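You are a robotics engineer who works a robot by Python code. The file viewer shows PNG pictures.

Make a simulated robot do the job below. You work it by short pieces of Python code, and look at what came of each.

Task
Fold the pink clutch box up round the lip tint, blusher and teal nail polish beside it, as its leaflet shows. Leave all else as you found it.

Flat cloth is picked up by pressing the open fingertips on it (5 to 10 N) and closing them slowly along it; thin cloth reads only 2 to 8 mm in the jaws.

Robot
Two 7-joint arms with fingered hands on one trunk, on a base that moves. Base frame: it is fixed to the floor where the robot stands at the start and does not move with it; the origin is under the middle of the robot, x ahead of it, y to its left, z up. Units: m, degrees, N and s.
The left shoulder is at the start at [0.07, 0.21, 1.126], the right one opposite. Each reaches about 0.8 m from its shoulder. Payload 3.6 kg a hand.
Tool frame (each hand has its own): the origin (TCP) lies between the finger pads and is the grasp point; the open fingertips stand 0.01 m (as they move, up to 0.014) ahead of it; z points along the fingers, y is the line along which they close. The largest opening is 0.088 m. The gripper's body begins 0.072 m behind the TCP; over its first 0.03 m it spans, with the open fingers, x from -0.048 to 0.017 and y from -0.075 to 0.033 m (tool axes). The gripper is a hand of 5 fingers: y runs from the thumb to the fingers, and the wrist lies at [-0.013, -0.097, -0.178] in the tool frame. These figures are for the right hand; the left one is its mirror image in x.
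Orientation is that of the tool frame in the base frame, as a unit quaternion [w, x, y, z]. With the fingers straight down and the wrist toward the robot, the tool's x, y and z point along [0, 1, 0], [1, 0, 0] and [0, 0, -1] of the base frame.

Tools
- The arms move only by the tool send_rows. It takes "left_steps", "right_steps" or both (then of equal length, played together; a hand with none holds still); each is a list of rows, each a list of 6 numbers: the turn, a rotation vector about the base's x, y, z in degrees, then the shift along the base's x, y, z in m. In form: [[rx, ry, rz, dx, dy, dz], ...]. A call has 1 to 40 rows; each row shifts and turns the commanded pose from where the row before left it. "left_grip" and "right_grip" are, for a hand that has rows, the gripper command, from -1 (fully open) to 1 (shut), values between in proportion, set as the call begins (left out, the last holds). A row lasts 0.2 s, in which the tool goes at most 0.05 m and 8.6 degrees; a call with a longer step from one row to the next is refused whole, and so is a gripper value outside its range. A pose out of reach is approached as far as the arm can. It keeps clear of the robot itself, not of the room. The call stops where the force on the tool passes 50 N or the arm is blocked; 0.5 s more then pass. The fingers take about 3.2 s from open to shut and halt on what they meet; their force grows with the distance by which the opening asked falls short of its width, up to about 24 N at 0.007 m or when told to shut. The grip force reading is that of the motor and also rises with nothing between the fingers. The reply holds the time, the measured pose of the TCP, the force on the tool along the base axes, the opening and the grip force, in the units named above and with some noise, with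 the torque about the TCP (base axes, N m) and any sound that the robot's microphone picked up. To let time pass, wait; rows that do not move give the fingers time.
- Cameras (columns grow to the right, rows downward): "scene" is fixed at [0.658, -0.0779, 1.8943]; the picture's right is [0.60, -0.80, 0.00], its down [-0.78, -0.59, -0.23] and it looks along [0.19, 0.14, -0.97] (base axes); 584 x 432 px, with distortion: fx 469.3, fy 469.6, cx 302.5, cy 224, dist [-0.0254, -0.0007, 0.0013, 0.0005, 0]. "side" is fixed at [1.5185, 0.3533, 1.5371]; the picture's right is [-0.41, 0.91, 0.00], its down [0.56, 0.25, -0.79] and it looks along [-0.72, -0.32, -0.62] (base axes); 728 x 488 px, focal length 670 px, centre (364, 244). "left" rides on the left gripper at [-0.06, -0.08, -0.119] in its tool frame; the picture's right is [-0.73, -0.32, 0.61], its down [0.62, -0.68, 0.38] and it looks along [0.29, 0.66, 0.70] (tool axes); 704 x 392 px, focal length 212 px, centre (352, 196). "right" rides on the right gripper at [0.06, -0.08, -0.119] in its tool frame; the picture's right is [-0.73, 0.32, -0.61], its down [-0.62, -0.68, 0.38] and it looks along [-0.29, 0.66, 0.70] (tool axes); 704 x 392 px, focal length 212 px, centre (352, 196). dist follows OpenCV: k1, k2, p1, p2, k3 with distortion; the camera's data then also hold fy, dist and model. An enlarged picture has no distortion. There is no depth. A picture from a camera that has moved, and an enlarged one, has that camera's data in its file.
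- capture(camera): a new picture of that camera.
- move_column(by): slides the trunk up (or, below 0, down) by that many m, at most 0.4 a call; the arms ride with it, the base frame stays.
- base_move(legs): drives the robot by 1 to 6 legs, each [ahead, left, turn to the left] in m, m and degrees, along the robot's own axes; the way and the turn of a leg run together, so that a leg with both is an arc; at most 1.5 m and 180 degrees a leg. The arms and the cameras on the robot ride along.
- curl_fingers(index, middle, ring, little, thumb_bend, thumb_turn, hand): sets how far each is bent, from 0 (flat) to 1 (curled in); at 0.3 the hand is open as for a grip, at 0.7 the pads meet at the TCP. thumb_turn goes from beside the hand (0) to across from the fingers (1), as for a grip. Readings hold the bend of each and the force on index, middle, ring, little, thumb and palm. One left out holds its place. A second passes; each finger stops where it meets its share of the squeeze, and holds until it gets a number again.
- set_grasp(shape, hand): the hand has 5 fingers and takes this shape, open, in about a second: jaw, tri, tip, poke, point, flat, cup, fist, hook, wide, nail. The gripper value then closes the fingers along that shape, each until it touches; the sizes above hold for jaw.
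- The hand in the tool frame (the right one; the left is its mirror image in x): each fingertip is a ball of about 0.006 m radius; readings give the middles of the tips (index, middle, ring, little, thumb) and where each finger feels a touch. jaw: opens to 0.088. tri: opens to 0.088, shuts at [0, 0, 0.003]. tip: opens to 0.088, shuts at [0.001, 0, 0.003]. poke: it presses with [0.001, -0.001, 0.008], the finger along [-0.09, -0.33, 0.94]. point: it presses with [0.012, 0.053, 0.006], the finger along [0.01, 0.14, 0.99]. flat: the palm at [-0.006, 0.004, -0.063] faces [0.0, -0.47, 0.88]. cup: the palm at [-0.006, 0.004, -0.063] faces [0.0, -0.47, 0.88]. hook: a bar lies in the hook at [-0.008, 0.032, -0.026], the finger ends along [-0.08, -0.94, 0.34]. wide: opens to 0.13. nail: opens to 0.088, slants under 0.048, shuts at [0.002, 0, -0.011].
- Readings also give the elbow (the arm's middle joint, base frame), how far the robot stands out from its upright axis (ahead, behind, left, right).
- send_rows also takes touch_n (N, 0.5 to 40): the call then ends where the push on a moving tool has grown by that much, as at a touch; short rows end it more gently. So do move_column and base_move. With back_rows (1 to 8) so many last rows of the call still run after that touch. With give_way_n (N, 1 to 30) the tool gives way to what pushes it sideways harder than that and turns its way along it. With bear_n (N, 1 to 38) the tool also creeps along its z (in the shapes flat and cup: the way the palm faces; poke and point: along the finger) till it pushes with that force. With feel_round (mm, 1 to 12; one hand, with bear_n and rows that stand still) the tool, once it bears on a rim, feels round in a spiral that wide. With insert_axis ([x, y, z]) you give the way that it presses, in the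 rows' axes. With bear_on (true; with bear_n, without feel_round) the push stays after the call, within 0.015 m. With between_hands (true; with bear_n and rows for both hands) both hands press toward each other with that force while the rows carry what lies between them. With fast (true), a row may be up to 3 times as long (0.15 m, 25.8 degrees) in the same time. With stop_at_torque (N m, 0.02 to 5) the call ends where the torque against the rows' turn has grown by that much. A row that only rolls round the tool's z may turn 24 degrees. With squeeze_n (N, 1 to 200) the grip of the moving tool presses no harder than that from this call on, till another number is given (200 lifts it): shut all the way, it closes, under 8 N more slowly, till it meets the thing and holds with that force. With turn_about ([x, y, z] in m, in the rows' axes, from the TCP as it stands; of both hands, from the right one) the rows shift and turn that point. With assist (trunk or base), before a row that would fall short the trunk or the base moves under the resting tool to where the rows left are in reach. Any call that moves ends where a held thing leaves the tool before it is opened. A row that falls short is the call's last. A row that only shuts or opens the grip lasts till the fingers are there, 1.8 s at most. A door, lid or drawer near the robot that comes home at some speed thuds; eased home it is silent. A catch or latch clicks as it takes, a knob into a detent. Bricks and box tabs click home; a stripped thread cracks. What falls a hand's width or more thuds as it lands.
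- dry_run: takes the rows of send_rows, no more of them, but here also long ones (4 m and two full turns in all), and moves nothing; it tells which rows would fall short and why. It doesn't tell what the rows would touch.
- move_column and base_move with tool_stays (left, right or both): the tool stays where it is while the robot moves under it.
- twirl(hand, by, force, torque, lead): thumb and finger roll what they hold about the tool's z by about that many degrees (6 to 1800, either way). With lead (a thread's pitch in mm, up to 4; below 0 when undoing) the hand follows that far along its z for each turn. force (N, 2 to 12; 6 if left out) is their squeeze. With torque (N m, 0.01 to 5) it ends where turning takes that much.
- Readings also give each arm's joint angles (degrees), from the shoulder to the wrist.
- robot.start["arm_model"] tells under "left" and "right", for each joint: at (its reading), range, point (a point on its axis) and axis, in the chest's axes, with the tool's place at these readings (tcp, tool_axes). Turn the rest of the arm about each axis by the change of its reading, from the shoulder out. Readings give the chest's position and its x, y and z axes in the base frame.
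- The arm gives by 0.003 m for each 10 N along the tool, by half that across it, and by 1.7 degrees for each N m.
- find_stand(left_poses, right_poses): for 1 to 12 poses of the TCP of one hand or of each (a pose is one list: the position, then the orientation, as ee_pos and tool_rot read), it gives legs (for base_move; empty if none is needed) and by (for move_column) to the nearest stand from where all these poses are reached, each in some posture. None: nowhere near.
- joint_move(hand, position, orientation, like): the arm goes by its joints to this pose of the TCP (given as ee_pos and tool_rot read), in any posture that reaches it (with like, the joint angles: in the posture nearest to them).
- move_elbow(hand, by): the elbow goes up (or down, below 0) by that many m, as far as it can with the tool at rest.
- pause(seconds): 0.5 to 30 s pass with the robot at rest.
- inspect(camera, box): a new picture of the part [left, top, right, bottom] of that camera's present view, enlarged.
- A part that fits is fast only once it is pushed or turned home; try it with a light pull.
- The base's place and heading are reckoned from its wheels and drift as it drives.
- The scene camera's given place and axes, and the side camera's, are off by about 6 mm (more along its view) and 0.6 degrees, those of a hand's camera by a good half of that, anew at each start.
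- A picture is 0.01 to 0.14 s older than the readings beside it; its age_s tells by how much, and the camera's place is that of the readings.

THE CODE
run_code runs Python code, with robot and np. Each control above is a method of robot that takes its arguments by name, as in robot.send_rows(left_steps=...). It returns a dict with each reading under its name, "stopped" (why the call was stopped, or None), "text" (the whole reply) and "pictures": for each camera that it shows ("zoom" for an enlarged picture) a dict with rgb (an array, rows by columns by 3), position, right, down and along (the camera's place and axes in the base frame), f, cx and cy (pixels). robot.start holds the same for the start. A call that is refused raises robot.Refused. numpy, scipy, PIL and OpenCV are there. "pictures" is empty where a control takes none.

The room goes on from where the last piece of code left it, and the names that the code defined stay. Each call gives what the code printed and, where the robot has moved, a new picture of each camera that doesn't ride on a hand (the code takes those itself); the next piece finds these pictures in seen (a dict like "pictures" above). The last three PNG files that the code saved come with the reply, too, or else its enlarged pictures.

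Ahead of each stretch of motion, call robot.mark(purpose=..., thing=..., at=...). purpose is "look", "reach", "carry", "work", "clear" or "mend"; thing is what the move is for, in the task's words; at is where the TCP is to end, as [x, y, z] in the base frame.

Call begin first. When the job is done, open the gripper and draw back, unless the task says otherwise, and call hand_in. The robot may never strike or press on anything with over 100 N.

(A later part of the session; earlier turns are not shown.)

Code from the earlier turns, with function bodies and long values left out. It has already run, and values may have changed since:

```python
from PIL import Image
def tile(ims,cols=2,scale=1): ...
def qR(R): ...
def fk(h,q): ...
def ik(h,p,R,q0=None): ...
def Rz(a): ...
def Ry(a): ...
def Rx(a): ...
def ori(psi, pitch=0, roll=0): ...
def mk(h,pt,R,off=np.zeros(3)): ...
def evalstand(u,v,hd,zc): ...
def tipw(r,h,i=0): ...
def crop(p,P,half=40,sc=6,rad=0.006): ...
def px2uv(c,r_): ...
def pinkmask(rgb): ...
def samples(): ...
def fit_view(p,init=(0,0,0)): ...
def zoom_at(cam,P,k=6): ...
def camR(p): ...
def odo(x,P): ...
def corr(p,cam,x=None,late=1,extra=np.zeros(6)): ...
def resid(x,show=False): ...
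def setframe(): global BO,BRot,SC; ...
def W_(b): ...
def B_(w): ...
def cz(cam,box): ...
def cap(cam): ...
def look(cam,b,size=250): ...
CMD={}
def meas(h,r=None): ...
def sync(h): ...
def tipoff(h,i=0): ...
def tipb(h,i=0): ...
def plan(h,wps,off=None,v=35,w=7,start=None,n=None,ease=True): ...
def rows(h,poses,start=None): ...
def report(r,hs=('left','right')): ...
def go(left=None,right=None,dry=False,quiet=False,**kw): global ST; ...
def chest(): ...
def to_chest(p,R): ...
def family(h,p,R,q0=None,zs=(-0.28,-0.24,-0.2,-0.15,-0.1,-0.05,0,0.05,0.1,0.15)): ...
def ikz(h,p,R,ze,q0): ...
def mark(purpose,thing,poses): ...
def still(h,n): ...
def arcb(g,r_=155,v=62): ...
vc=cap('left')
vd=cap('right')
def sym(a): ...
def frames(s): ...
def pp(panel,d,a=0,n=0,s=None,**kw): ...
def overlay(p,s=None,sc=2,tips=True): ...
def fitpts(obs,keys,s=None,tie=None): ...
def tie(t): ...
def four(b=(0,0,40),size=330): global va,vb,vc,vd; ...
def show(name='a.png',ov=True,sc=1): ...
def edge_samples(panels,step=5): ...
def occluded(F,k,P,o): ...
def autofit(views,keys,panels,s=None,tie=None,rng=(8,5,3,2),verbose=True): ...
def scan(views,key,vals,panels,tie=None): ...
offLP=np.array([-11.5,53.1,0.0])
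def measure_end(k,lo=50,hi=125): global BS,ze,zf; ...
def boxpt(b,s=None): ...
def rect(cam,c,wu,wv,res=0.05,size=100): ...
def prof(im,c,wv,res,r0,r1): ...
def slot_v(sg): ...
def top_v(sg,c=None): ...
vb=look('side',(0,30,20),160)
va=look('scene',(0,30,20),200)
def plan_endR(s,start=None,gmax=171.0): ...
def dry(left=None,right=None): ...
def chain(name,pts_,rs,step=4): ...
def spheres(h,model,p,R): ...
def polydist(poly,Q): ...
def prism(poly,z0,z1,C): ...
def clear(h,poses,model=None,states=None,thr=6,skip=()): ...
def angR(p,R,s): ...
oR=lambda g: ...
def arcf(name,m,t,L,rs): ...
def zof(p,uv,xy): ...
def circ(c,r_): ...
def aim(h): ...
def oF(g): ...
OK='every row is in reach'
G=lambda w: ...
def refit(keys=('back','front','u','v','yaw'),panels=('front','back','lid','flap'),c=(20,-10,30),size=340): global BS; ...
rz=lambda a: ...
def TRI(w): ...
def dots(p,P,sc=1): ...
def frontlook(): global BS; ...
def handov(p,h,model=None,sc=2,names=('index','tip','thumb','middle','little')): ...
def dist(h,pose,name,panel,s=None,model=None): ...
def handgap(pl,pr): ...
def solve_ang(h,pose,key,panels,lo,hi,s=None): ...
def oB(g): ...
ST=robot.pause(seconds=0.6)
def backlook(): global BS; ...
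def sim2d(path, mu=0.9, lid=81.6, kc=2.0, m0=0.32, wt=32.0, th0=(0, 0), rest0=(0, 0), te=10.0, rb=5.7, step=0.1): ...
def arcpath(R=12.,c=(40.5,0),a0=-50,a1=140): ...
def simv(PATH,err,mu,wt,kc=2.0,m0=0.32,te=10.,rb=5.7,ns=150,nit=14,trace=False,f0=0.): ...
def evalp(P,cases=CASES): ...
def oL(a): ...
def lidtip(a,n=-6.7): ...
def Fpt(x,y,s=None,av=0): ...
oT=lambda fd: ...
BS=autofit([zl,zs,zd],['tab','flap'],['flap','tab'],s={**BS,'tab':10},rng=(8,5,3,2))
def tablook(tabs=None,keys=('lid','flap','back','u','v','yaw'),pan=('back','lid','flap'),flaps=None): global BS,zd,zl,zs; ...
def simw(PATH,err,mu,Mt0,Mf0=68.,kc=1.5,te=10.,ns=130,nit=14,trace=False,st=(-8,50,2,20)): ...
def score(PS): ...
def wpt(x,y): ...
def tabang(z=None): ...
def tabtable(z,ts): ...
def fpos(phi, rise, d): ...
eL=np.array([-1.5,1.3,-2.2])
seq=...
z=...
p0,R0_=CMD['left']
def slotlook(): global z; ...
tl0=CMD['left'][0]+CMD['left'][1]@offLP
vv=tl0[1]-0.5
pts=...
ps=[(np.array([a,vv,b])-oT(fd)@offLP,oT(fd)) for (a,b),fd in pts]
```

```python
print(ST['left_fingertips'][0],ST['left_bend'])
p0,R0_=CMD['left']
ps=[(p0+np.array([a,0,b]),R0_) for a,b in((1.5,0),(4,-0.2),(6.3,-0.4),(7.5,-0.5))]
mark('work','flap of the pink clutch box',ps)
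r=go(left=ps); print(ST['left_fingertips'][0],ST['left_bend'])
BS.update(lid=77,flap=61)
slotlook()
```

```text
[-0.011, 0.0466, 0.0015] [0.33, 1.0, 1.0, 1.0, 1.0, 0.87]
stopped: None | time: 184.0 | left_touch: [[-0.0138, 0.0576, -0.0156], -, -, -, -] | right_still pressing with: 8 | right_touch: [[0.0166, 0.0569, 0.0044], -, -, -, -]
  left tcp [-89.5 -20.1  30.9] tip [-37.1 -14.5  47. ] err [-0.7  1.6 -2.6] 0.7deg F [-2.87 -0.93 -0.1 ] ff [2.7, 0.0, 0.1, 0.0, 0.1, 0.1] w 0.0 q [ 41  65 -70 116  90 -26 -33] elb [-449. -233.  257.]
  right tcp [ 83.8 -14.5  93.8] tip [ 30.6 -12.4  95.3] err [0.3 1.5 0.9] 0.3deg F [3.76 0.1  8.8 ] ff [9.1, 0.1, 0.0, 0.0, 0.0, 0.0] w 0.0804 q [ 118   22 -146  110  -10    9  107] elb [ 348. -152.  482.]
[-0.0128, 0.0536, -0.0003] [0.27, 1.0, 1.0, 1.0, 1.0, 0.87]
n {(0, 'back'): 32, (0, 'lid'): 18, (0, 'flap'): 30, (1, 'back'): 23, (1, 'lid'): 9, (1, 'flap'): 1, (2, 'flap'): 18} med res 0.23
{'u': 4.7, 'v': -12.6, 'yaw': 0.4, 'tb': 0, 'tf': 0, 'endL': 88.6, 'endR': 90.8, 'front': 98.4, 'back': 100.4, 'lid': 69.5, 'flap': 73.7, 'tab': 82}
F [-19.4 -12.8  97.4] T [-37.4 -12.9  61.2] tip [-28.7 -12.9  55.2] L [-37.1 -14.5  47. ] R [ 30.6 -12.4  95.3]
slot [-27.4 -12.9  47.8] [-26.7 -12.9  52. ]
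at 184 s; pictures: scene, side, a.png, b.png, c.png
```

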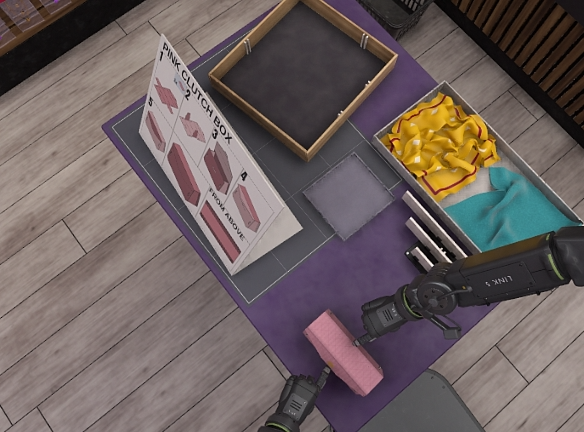

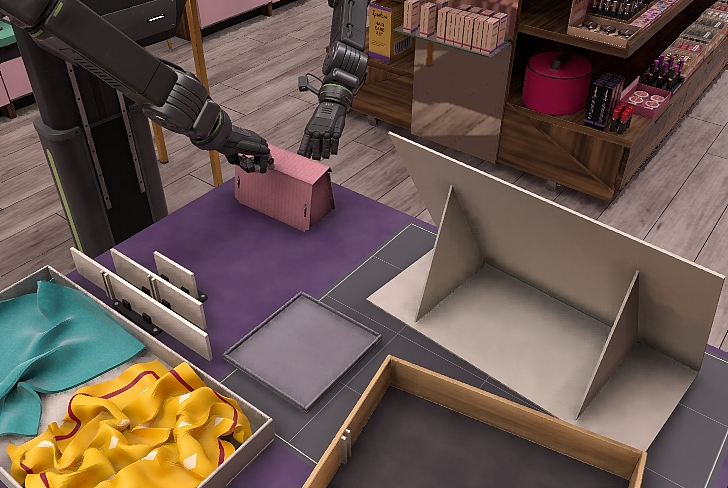

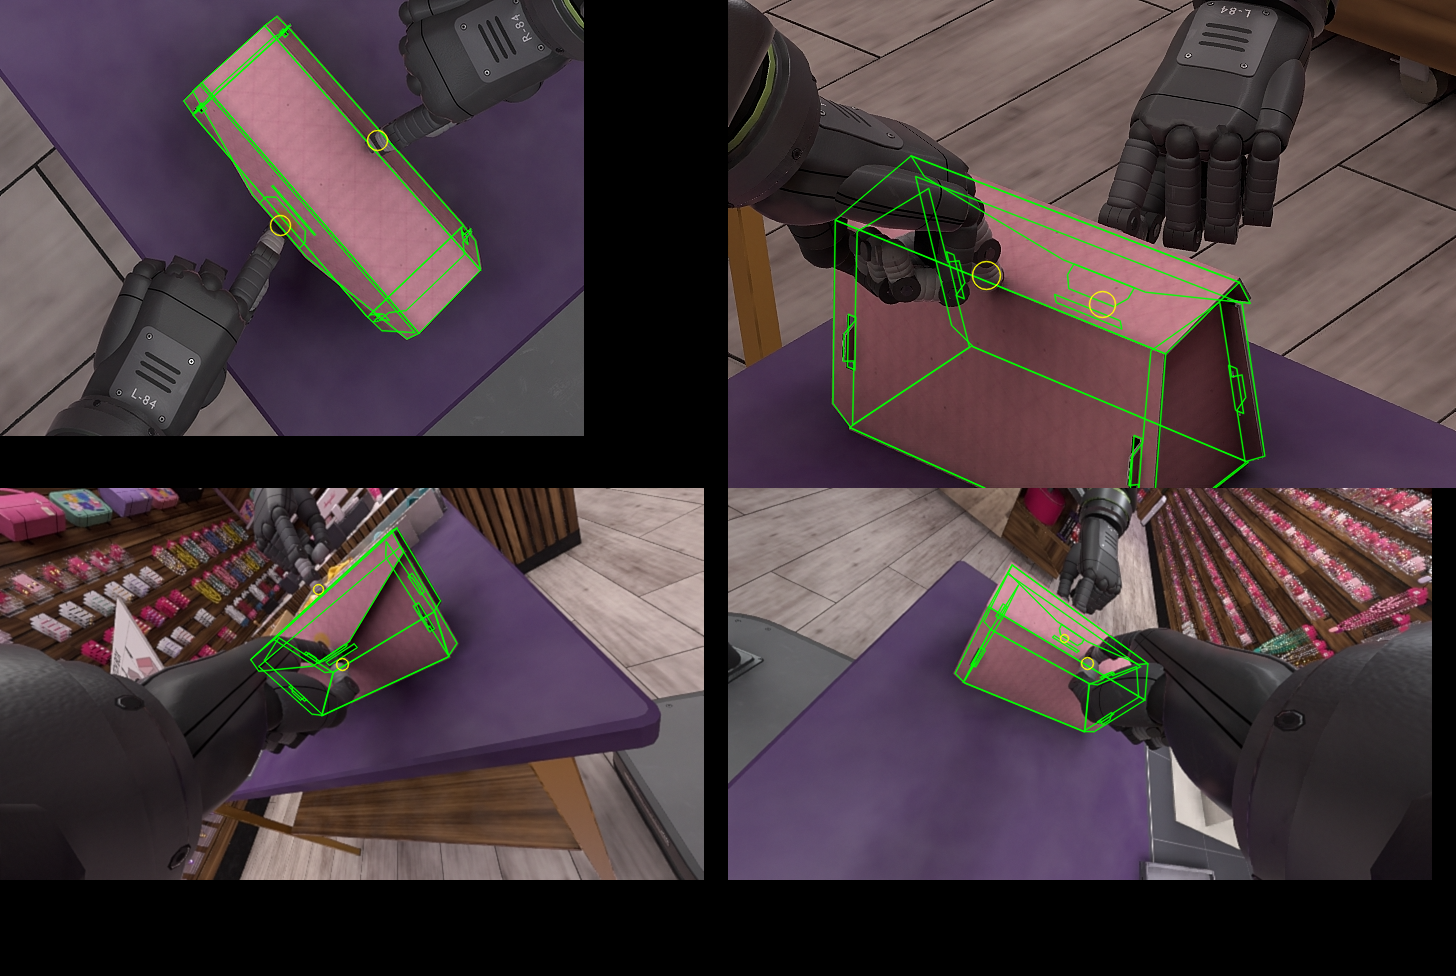

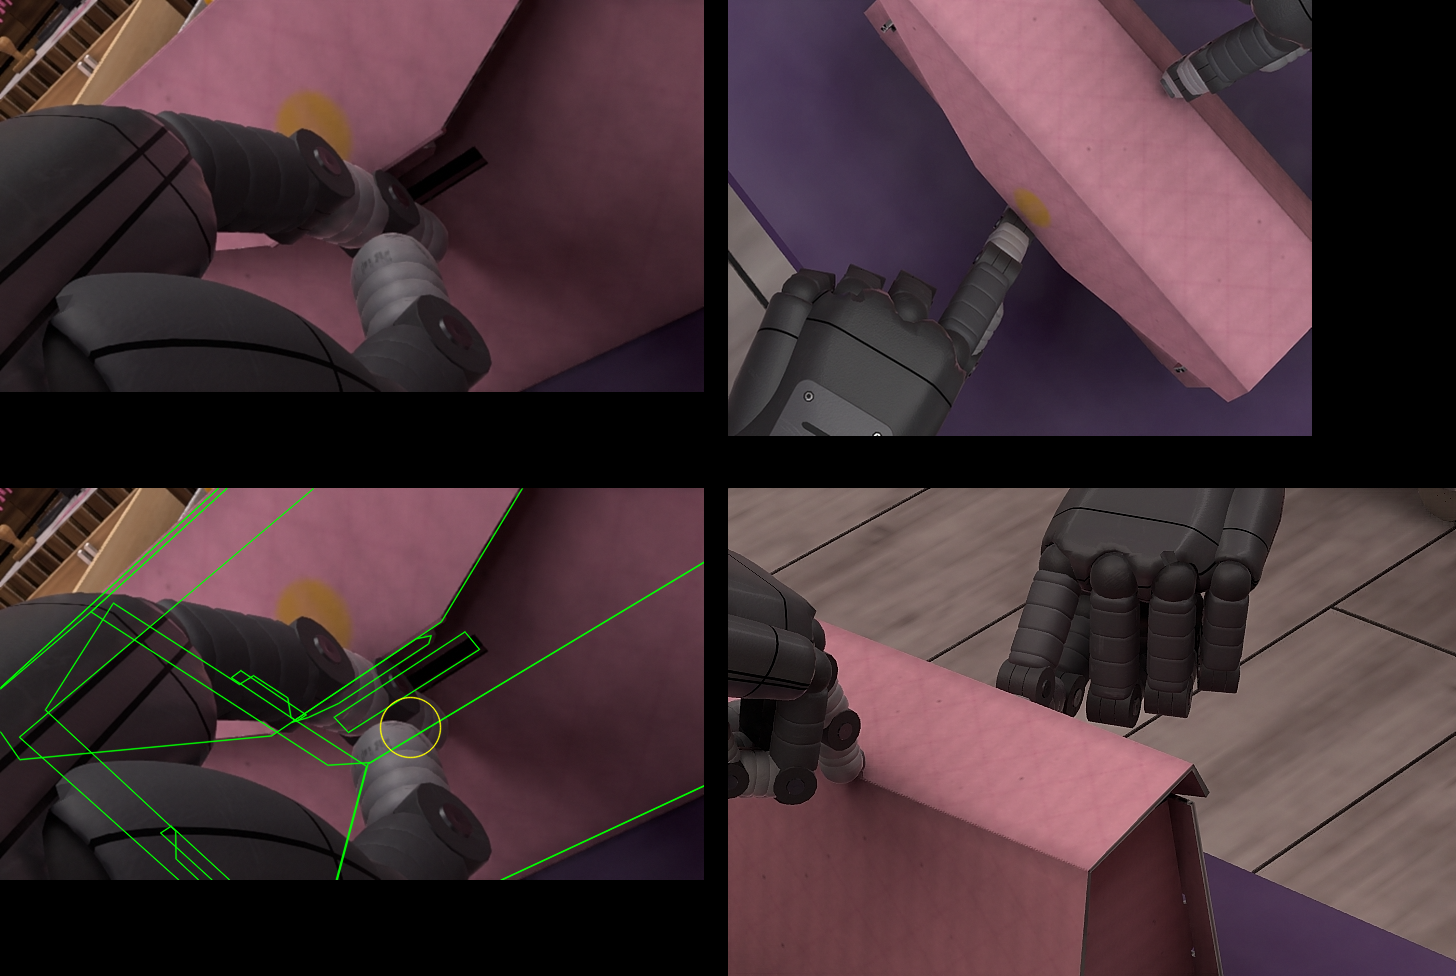

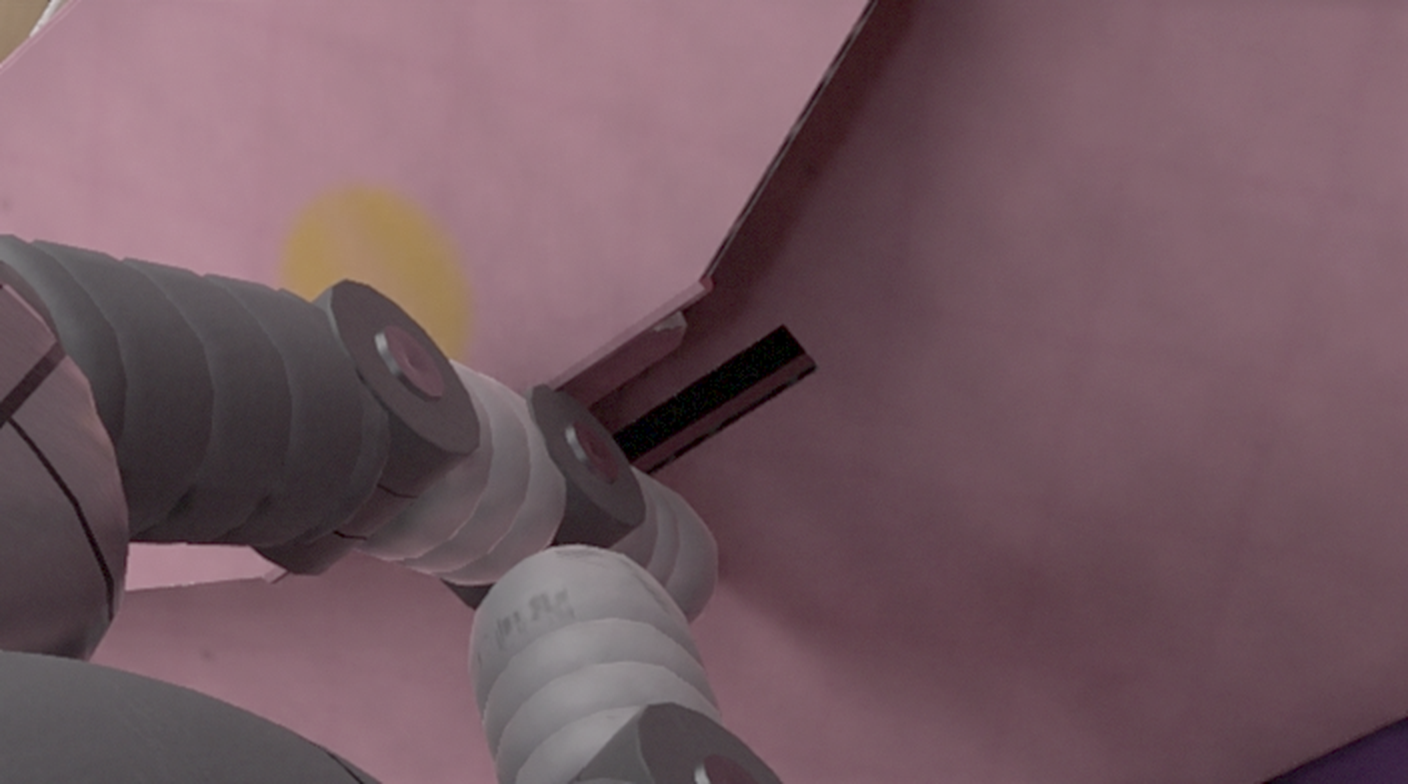

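```python
offC=np.array([-11.5,58.5,-15.]); c0=CMD['left'][0]+CMD['left'][1]@offC; print(c0)
ps=plan('left',[(c0+[0,0.5,-2.5],oT(94))],off=offC,n=5)
ps2=plan('left',[(c0+[12,0.5,-10],None)],off=offC,n=3,start=ps[-1])
print(dry(left=ps+ps2),clear('left',ps[-1:],thr=12),handgap(ps+ps2,[meas('right')]))
if dry(left=ps+ps2)==OK:
    mark('work','flap of the pink clutch box',ps)
    r=go(left=ps); print(ST['left_fingertips'][0],ST['left_bend'])
    BS.update(lid=73,flap=69)
    slotlook()
```

```text
[-36.644  -13.9163  65.208 ]
every row is in reach {('tip', 'flap'): (0.9, 0), ('index', 'flap'): (-2.8, 0), ('tip', 'tab'): (0.2, 0), ('index', 'tab'): (-2.2, 0), ('tip', 'front'): (9.4, 0), ('index', 'front'): (10.0, 0)} (np.float64(53.2), 7)
stopped: None | time: 185.6 | left_touch: [[-0.0146, 0.0553, -0.016], -, -, -, -] | right_still pressing with: 8 | right_touch: [[0.0154, 0.0561, 0.0041], -, -, -, -]
  left tcp [-97.9 -21.9  48.8] tip [-45.6 -15.6  45.2] err [-1.4  0.9 -3.1] 0.2deg F [-1.79  0.23 -0.2 ] ff [2.0, 0.1, 0.1, 0.0, 0.0, 0.0] w 0.0806 q [ 53  59 -72 120  70 -54  -7] elb [-431. -190.  263.]
  right tcp [ 84.  -14.4  93.7] tip [ 29.7 -13.   94.4] err [0.5 1.6 0.8] 0.3deg F [3.56 0.57 7.2 ] ff [7.1, 0.0, 0.0, 0.1, 0.0, 0.1] w 0.0804 q [ 118   22 -146  110  -10    9  107] elb [ 348. -152.  482.]
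[-0.012, 0.0514, -0.0002] [0.31, 1.0, 1.0, 1.0, 1.0, 0.87]
n {(0, 'back'): 32, (0, 'lid'): 18, (0, 'flap'): 27, (1, 'back'): 22, (1, 'lid'): 9, (2, 'back'): 1, (2, 'lid'): 14, (2, 'flap'): 16} med res 0.22
{'u': 4.6, 'v': -12.5, 'yaw': 0.4, 'tb': 0, 'tf': 0, 'endL': 88.6, 'endR': 90.8, 'front': 98.4, 'back': 100.3, 'lid': 71.3, 'flap': 70.9, 'tab': 82}
F [-19.7 -12.7  96. ] T [-38.4 -12.8  60.1] tip [-29.8 -12.8  53.9] L [-45.6 -15.6  45.2] R [ 29.7 -13.   94.4]
slot [-27.5 -12.7  47.8] [-26.9 -12.7  52. ]
at 186 s; pictures: scene, side, a.png, b.png, c.png
```

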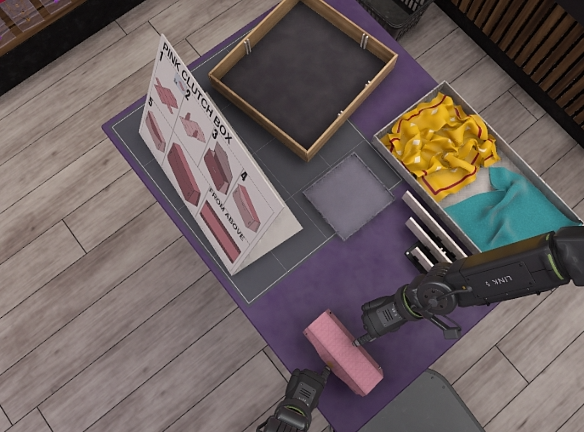

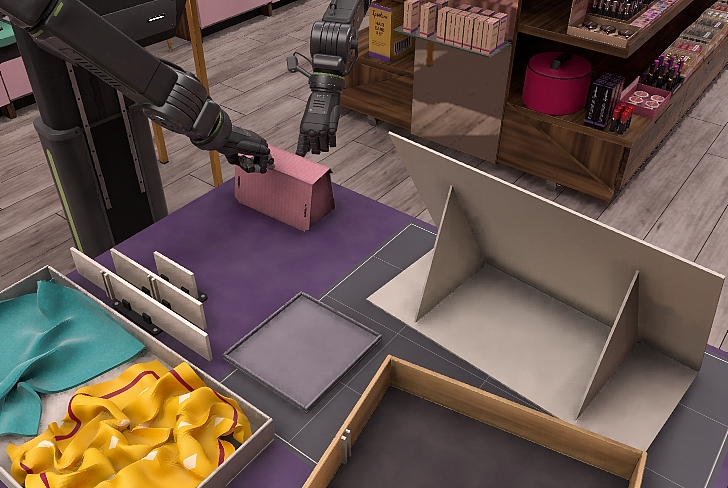

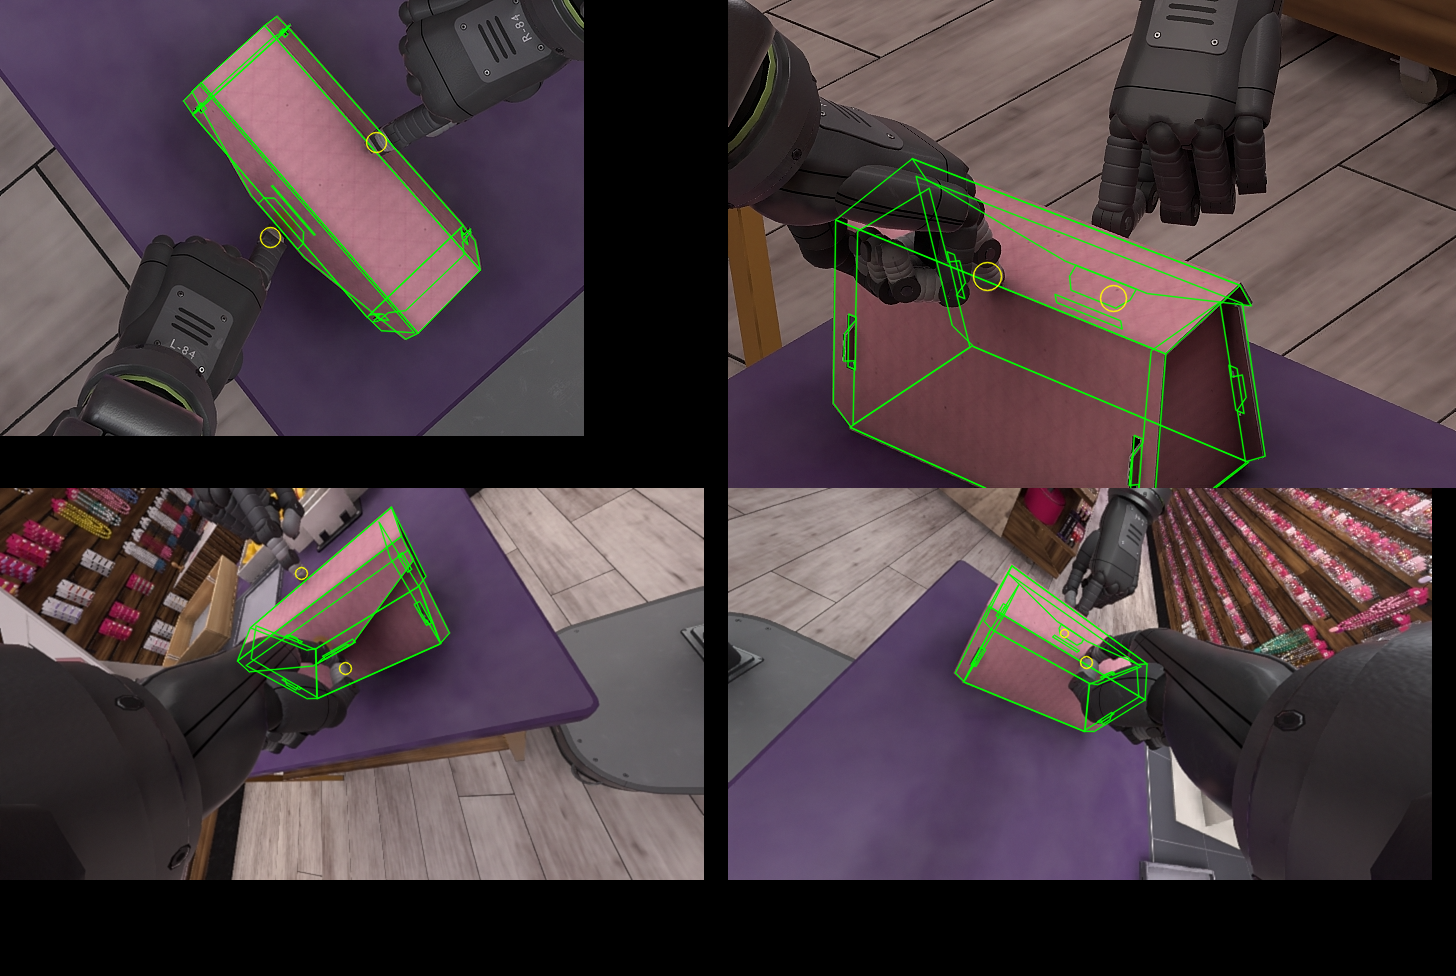

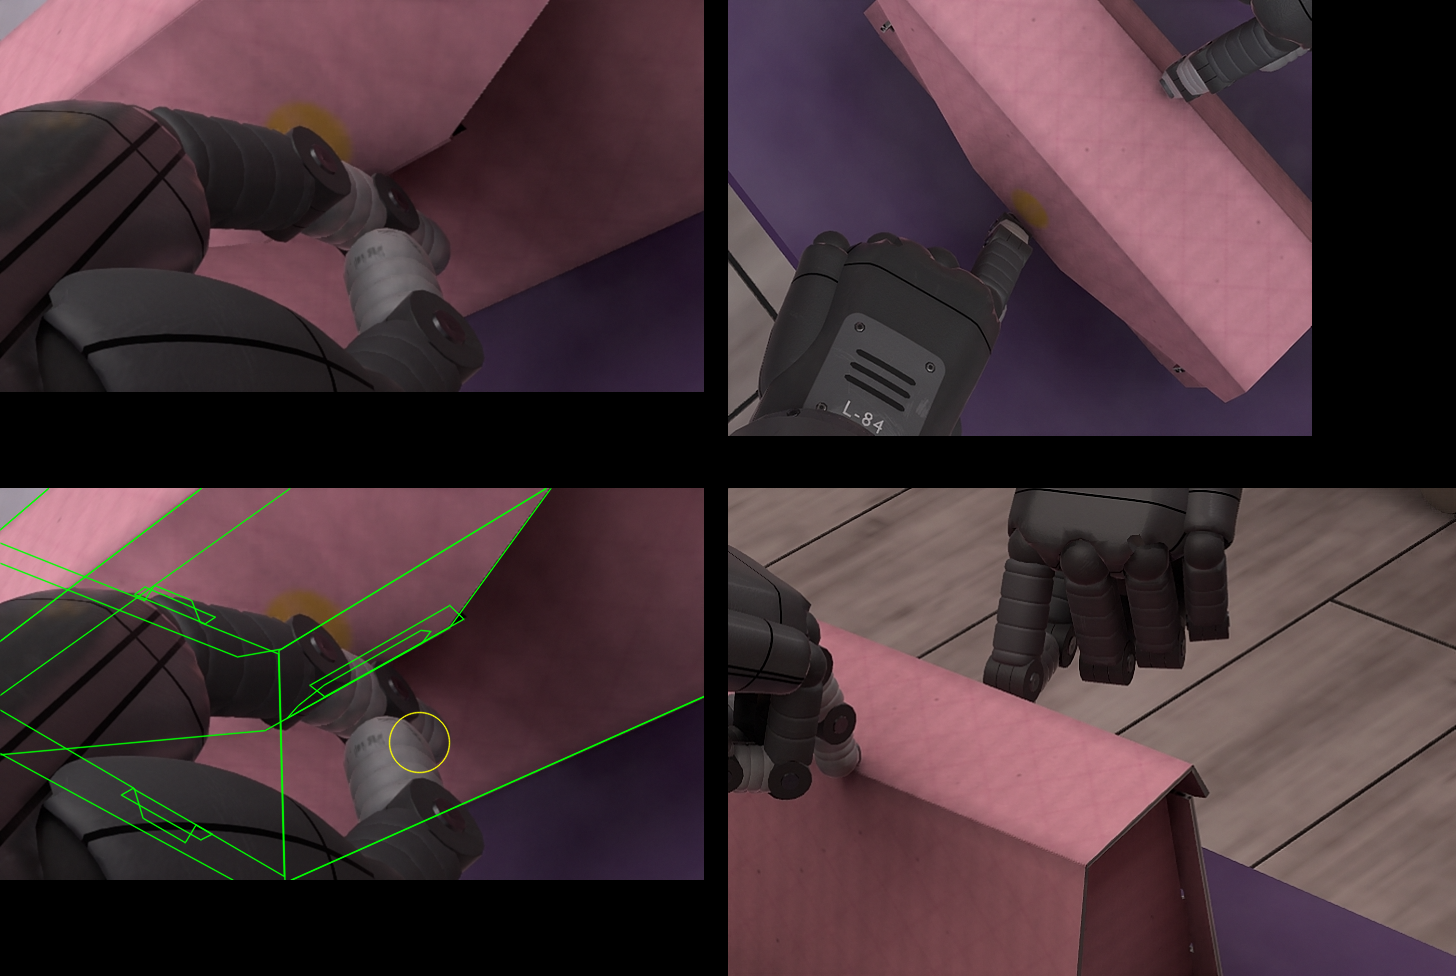

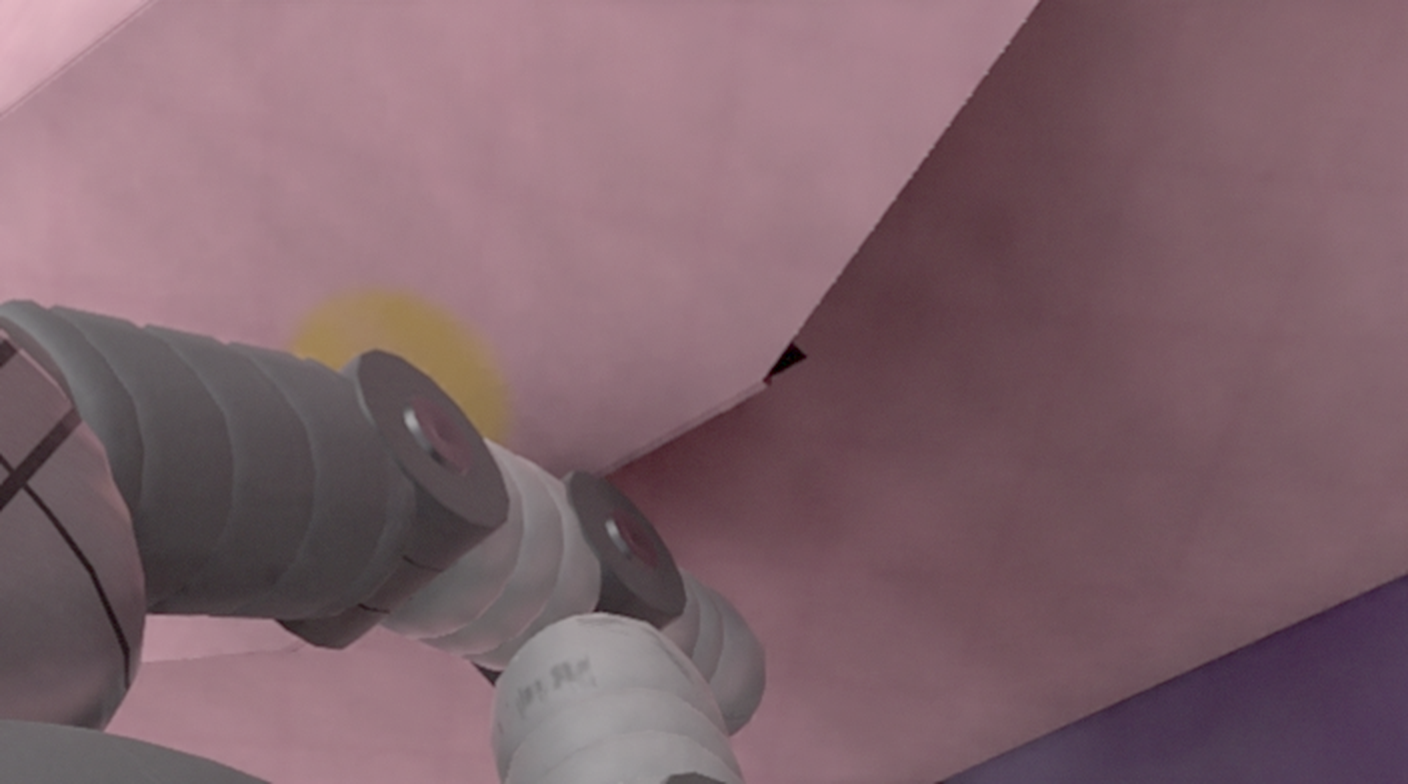

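```python
p0,R0_=CMD['left']
ps=[(p0+np.array([a,0,b]),R0_) for a,b in((0.9,-1.2),(2.2,-2.8),(3.4,-3.7))]
mark('work','tab of the flap',ps)
r=go(left=ps); print(ST['left_fingertips'][0],ST['left_bend'])
BS.update(lid=75,flap=71)
slotlook()
```

```text
stopped: None | time: 186.6 | left_touch: [[-0.0126, 0.056, -0.0179], -, -, -, -] | right_still pressing with: 8 | right_touch: [[0.0147, 0.058, 0.0042], -, -, -, -]
  left tcp [-93.3 -22.   45.4] tip [-40.3 -14.6  41.5] err [-0.2  0.8 -2.8] 0.3deg F [-4.77 -2.06  0.1 ] ff [4.4, 0.1, 0.0, 0.0, 0.0, 0.0] w 0.0806 q [ 52  59 -72 120  69 -54  -6] elb [-428. -194.  260.]
  right tcp [ 83.7 -14.3  93.8] tip [ 29.5 -13.   94.5] err [0.2 1.7 0.9] 0.3deg F [3.25 0.09 9.  ] ff [9.2, 0.0, 0.1, 0.0, 0.1, 0.1] w 0.0 q [ 118   22 -146  110  -10    9  107] elb [ 348. -152.  482.]
[-0.0112, 0.0524, 0.0] [0.3, 1.0, 1.0, 1.0, 1.0, 0.87]
n {(0, 'back'): 32, (0, 'lid'): 18, (0, 'flap'): 19, (1, 'back'): 22, (1, 'lid'): 4, (2, 'back'): 2, (2, 'lid'): 6, (2, 'flap'): 15} med res 0.20
{'u': 4.5, 'v': -12.5, 'yaw': 0.3, 'tb': 0, 'tf': 0, 'endL': 88.6, 'endR': 90.8, 'front': 98.4, 'back': 100.3, 'lid': 76.7, 'flap': 71.2, 'tab': 82}
F [-20.1 -12.7  91.7] T [-35.2 -12.8  54.1] tip [-26.  -12.7  48.8] L [-40.3 -14.6  41.5] R [ 29.5 -13.   94.5]
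slot [-27.6 -12.7  47.8] [-27.  -12.7  52. ]
at 187 s; pictures: scene, side, a.png, b.png, c.png
```

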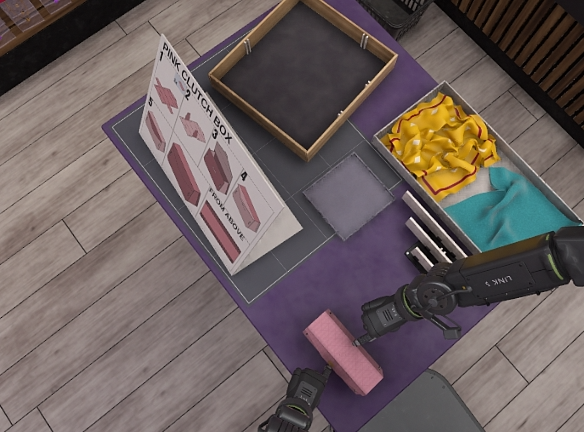

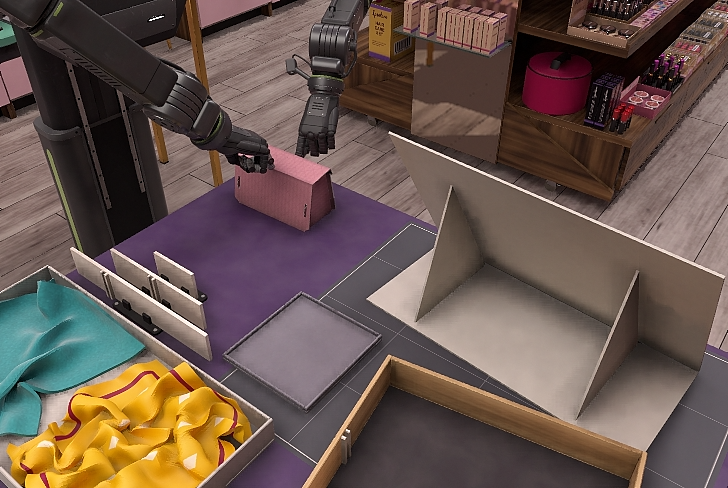

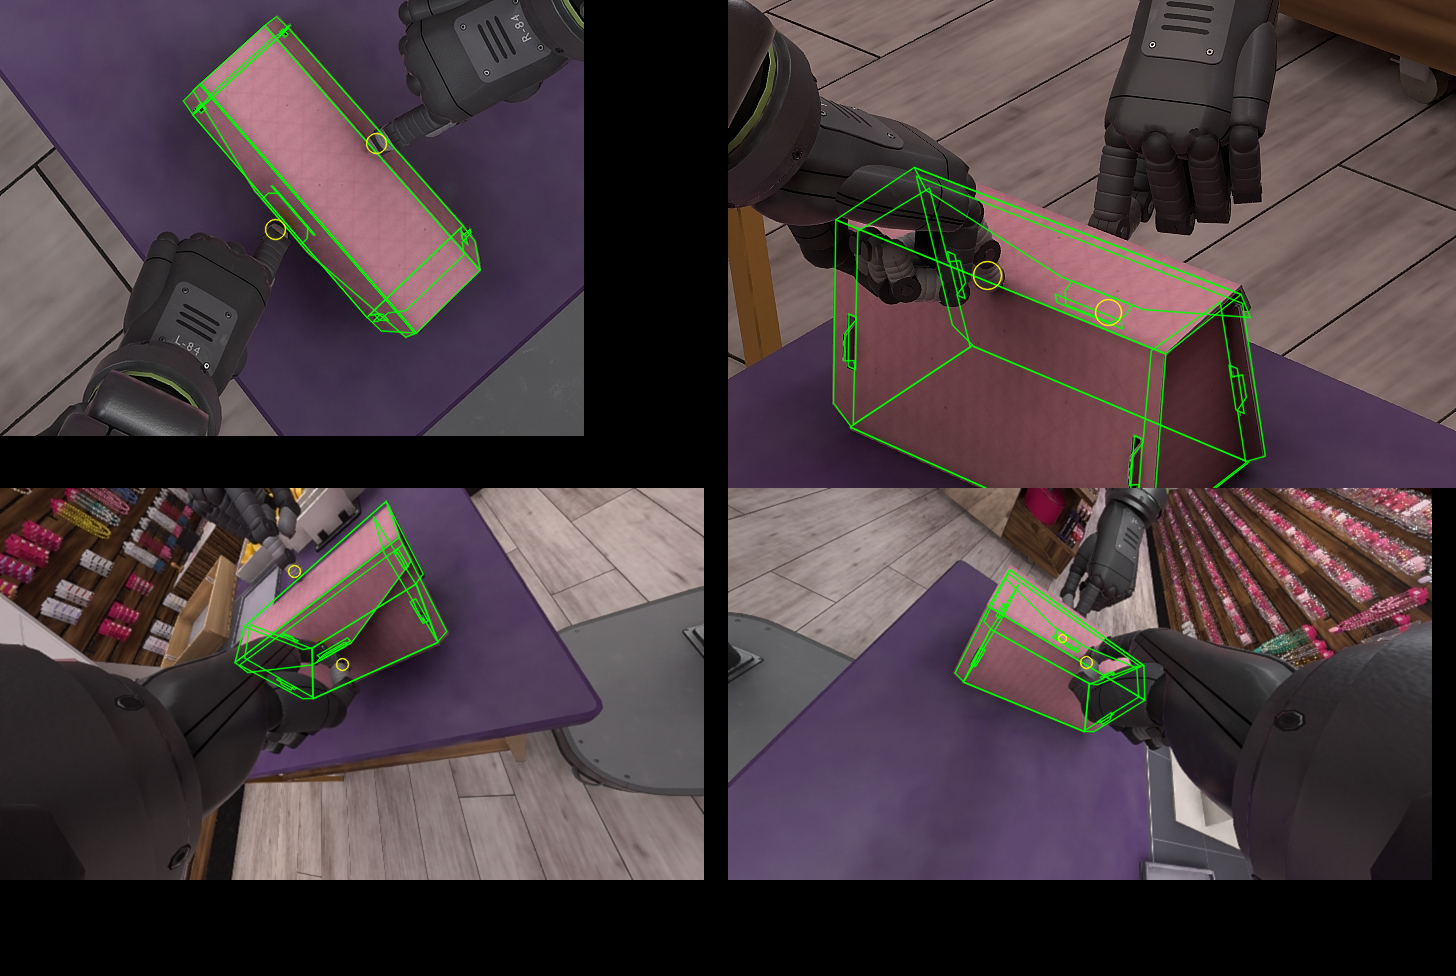

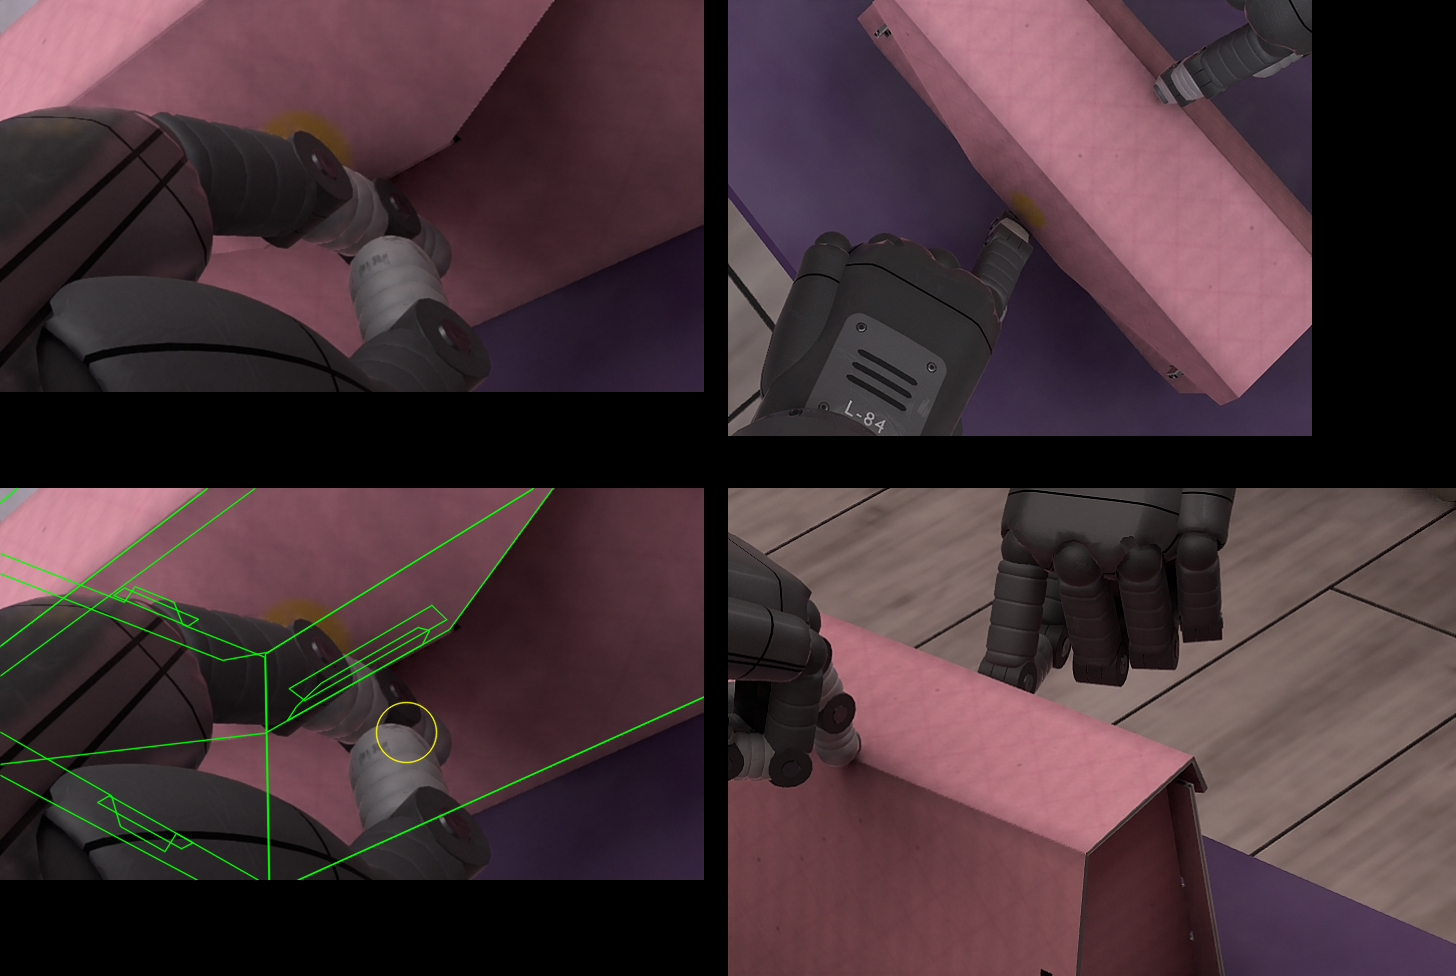

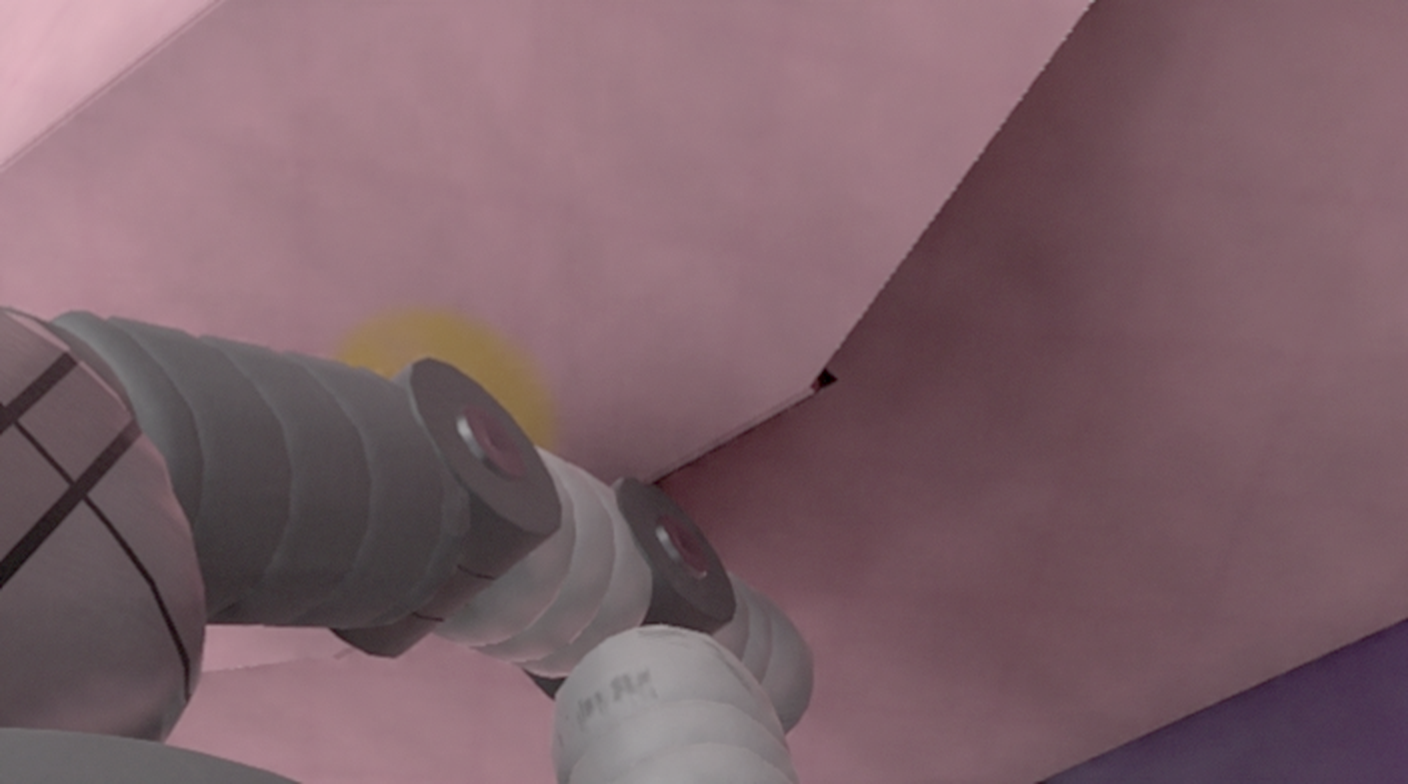

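```python
def fine(lid0=None):
    global BS,zd2
    four((-30,-12,80),230); zd2=look('side',pp('lid',40,70,lid=76),60)
    ph=BS['lid']+BS['flap']
    def tie(s): s['flap']=ph-s['lid']
    print('lid scan',scan([vb,zd2,vd],'lid',np.arange(60,85,0.25),['lid','flap'],tie=tie))
    if lid0: BS.update(lid=lid0,flap=ph-lid0)
    BS=autofit([va,vb,vc,zd2],['lid','flap','back','front','u','v','yaw'],['front','back','lid','flap'],rng=(6,4,3,2))
    print('F',pp('lid',46.7).round(1),'T',pp('tab',0).round(1),'tip',pp('tab',10.6).round(1),'slot',pp('front',47.2,0,-.95).round(1),pp('front',51.5,0,-.95).round(1))
    tile([zd2,overlay(zd2,sc=1),overlay(va,sc=1),overlay(vb,sc=1)]).save('a.png')
fine(72.5)
```

```text
lid scan 72.25
n {(0, 'front'): 17, (0, 'back'): 32, (0, 'lid'): 18, (0, 'flap'): 19, (1, 'back'): 23, (1, 'lid'): 4, (2, 'front'): 12, (2, 'back'): 2, (2, 'lid'): 6, (2, 'flap'): 15, (3, 'back'): 8, (3, 'lid'): 3} med res 0.24
{'u': 4.6, 'v': -12.5, 'yaw': 0.3, 'tb': 0, 'tf': 0, 'endL': 88.6, 'endR': 90.8, 'front': 101.8, 'back': 100.5, 'lid': 76.3, 'flap': 71.6, 'tab': 82}
F [-20.3 -12.7  91.8] T [-35.2 -12.7  54.1] tip [-26.  -12.7  48.9] slot [-24.6 -12.7  47.3] [-23.8 -12.7  51.6]
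at 187 s; pictures: a.png
```

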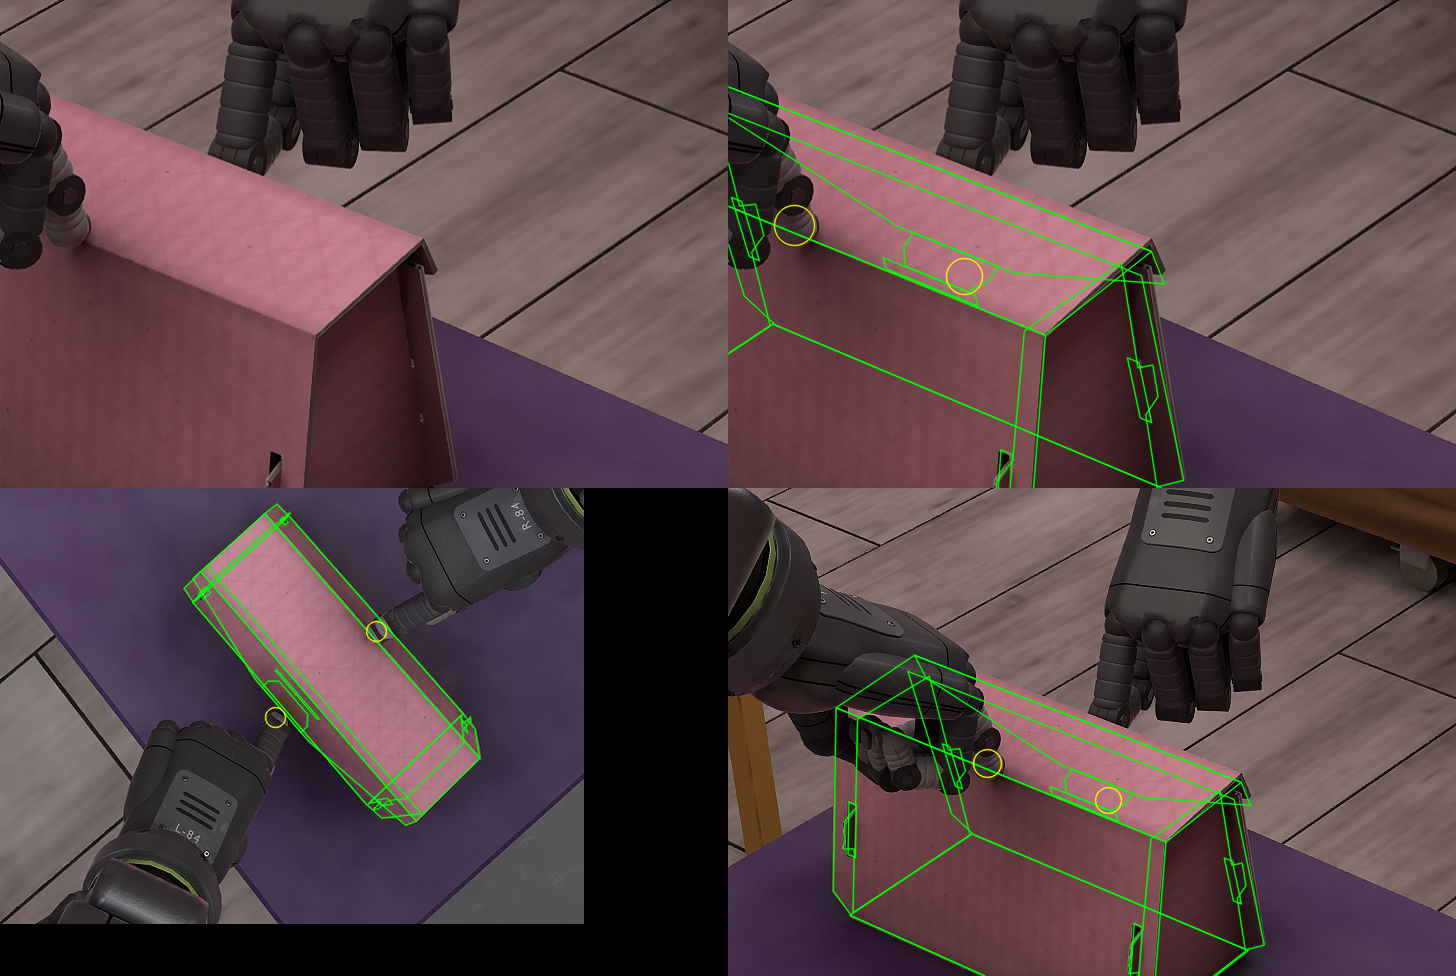

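```python
offC=np.array([-11.5,57.5,-18.]); c0=CMD['left'][0]+CMD['left'][1]@offC; print(c0)
ps=plan('left',[(c0+[-0.2,0,-3.2],oT(104))],off=offC,n=5)
ps2=plan('left',[(c0+[10,0,-9],None)],off=offC,n=3,start=ps[-1])
print(dry(left=ps+ps2),handgap(ps+ps2,[meas('right')]))
def fine():
    global BS,zd2
    four((-30,-12,80),230); zd2=look('side',pp('lid',40,70,lid=76),60)
    ph=BS['lid']+BS['flap']
    def tie(s): s['flap']=ph-s['lid']
    print('lid scan',scan([vb,zd2,vd],'lid',np.arange(60,85,0.25),['lid','flap'],tie=tie))
    BS=autofit([va,vb,zd2],['flap','front','u','v','yaw'],['front','back','lid','flap'],rng=(6,4,3,2))
    print('F',pp('lid',46.7).round(1),'T',pp('tab',0).round(1),'tip',pp('tab',10.6).round(1),'slot',pp('front',47.2,0,-.95).round(1),pp('front',51.5,0,-.95).round(1))
    tile([zd2,overlay(zd2,sc=1),overlay(va,sc=1),overlay(vb,sc=1)]).save('a.png')
    z=look('left',pp('front',49,10),30); im=np.clip((z['rgb']/255.)**0.55*255,0,255).astype(np.uint8); Image.fromarray(im).resize((1408,784),Image.LANCZOS).save('c.png')
if dry(left=ps+ps2)==OK:
    mark('work','tab of the flap',ps)
    r=go(left=ps); print(ST['left_fingertips'][0],ST['left_bend'])
    BS.update(front=99.5,back=100.4); fine()
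```

```text
[-33.9766 -13.7143  62.0698]
every row is in reach (np.float64(49.6), 7)
stopped: None | time: 188.1 | left_touch: [[-0.012, 0.0553, -0.0172], -, -, -, -] | right_still pressing with: 8 | right_touch: [[0.0141, 0.0569, 0.0036], -, -, -, -]
  left tcp [-95.8 -21.5  52.4] tip [-43.4 -14.9  38.9] err [-1.1  1.6 -3.2] 0.2deg F [-5.57  0.23  1.7 ] ff [4.7, 0.0, 0.0, 0.1, 0.0, 0.0] w 0.0001 q [ 57  54 -74 120  66 -67  -1] elb [-410. -166.  259.]
  right tcp [ 83.5 -14.5  93.6] tip [ 30.5 -11.4  93.7] err [-0.   1.5  0.7] 0.2deg F [3.57 0.06 9.4 ] ff [8.7, 0.1, 0.0, 0.0, 0.1, 0.1] w 0.0805 q [ 118   22 -146  110  -10    9  107] elb [ 345. -151.  482.]
[-0.0121, 0.0531, 0.0003] [0.28, 1.0, 1.0, 1.0, 1.0, 0.87]
lid scan 75.25
n {(0, 'front'): 20, (0, 'back'): 32, (0, 'lid'): 18, (0, 'flap'): 21, (1, 'back'): 22, (1, 'lid'): 7, (2, 'back'): 8, (2, 'lid'): 5} med res 0.23
{'u': 5.2, 'v': -12.3, 'yaw': 0.3, 'tb': 0, 'tf': 0, 'endL': 88.6, 'endR': 90.8, 'front': 99.9, 'back': 100.4, 'lid': 75.2, 'flap': 70.6, 'tab': 82}
F [-19.6 -12.4  92.7] T [-35.9 -12.5  55.7] tip [-26.9 -12.4  50.1] slot [-25.7 -12.4  47.6] [-25.  -12.4  51.9]
at 188 s; pictures: scene, side, a.png, c.png
```

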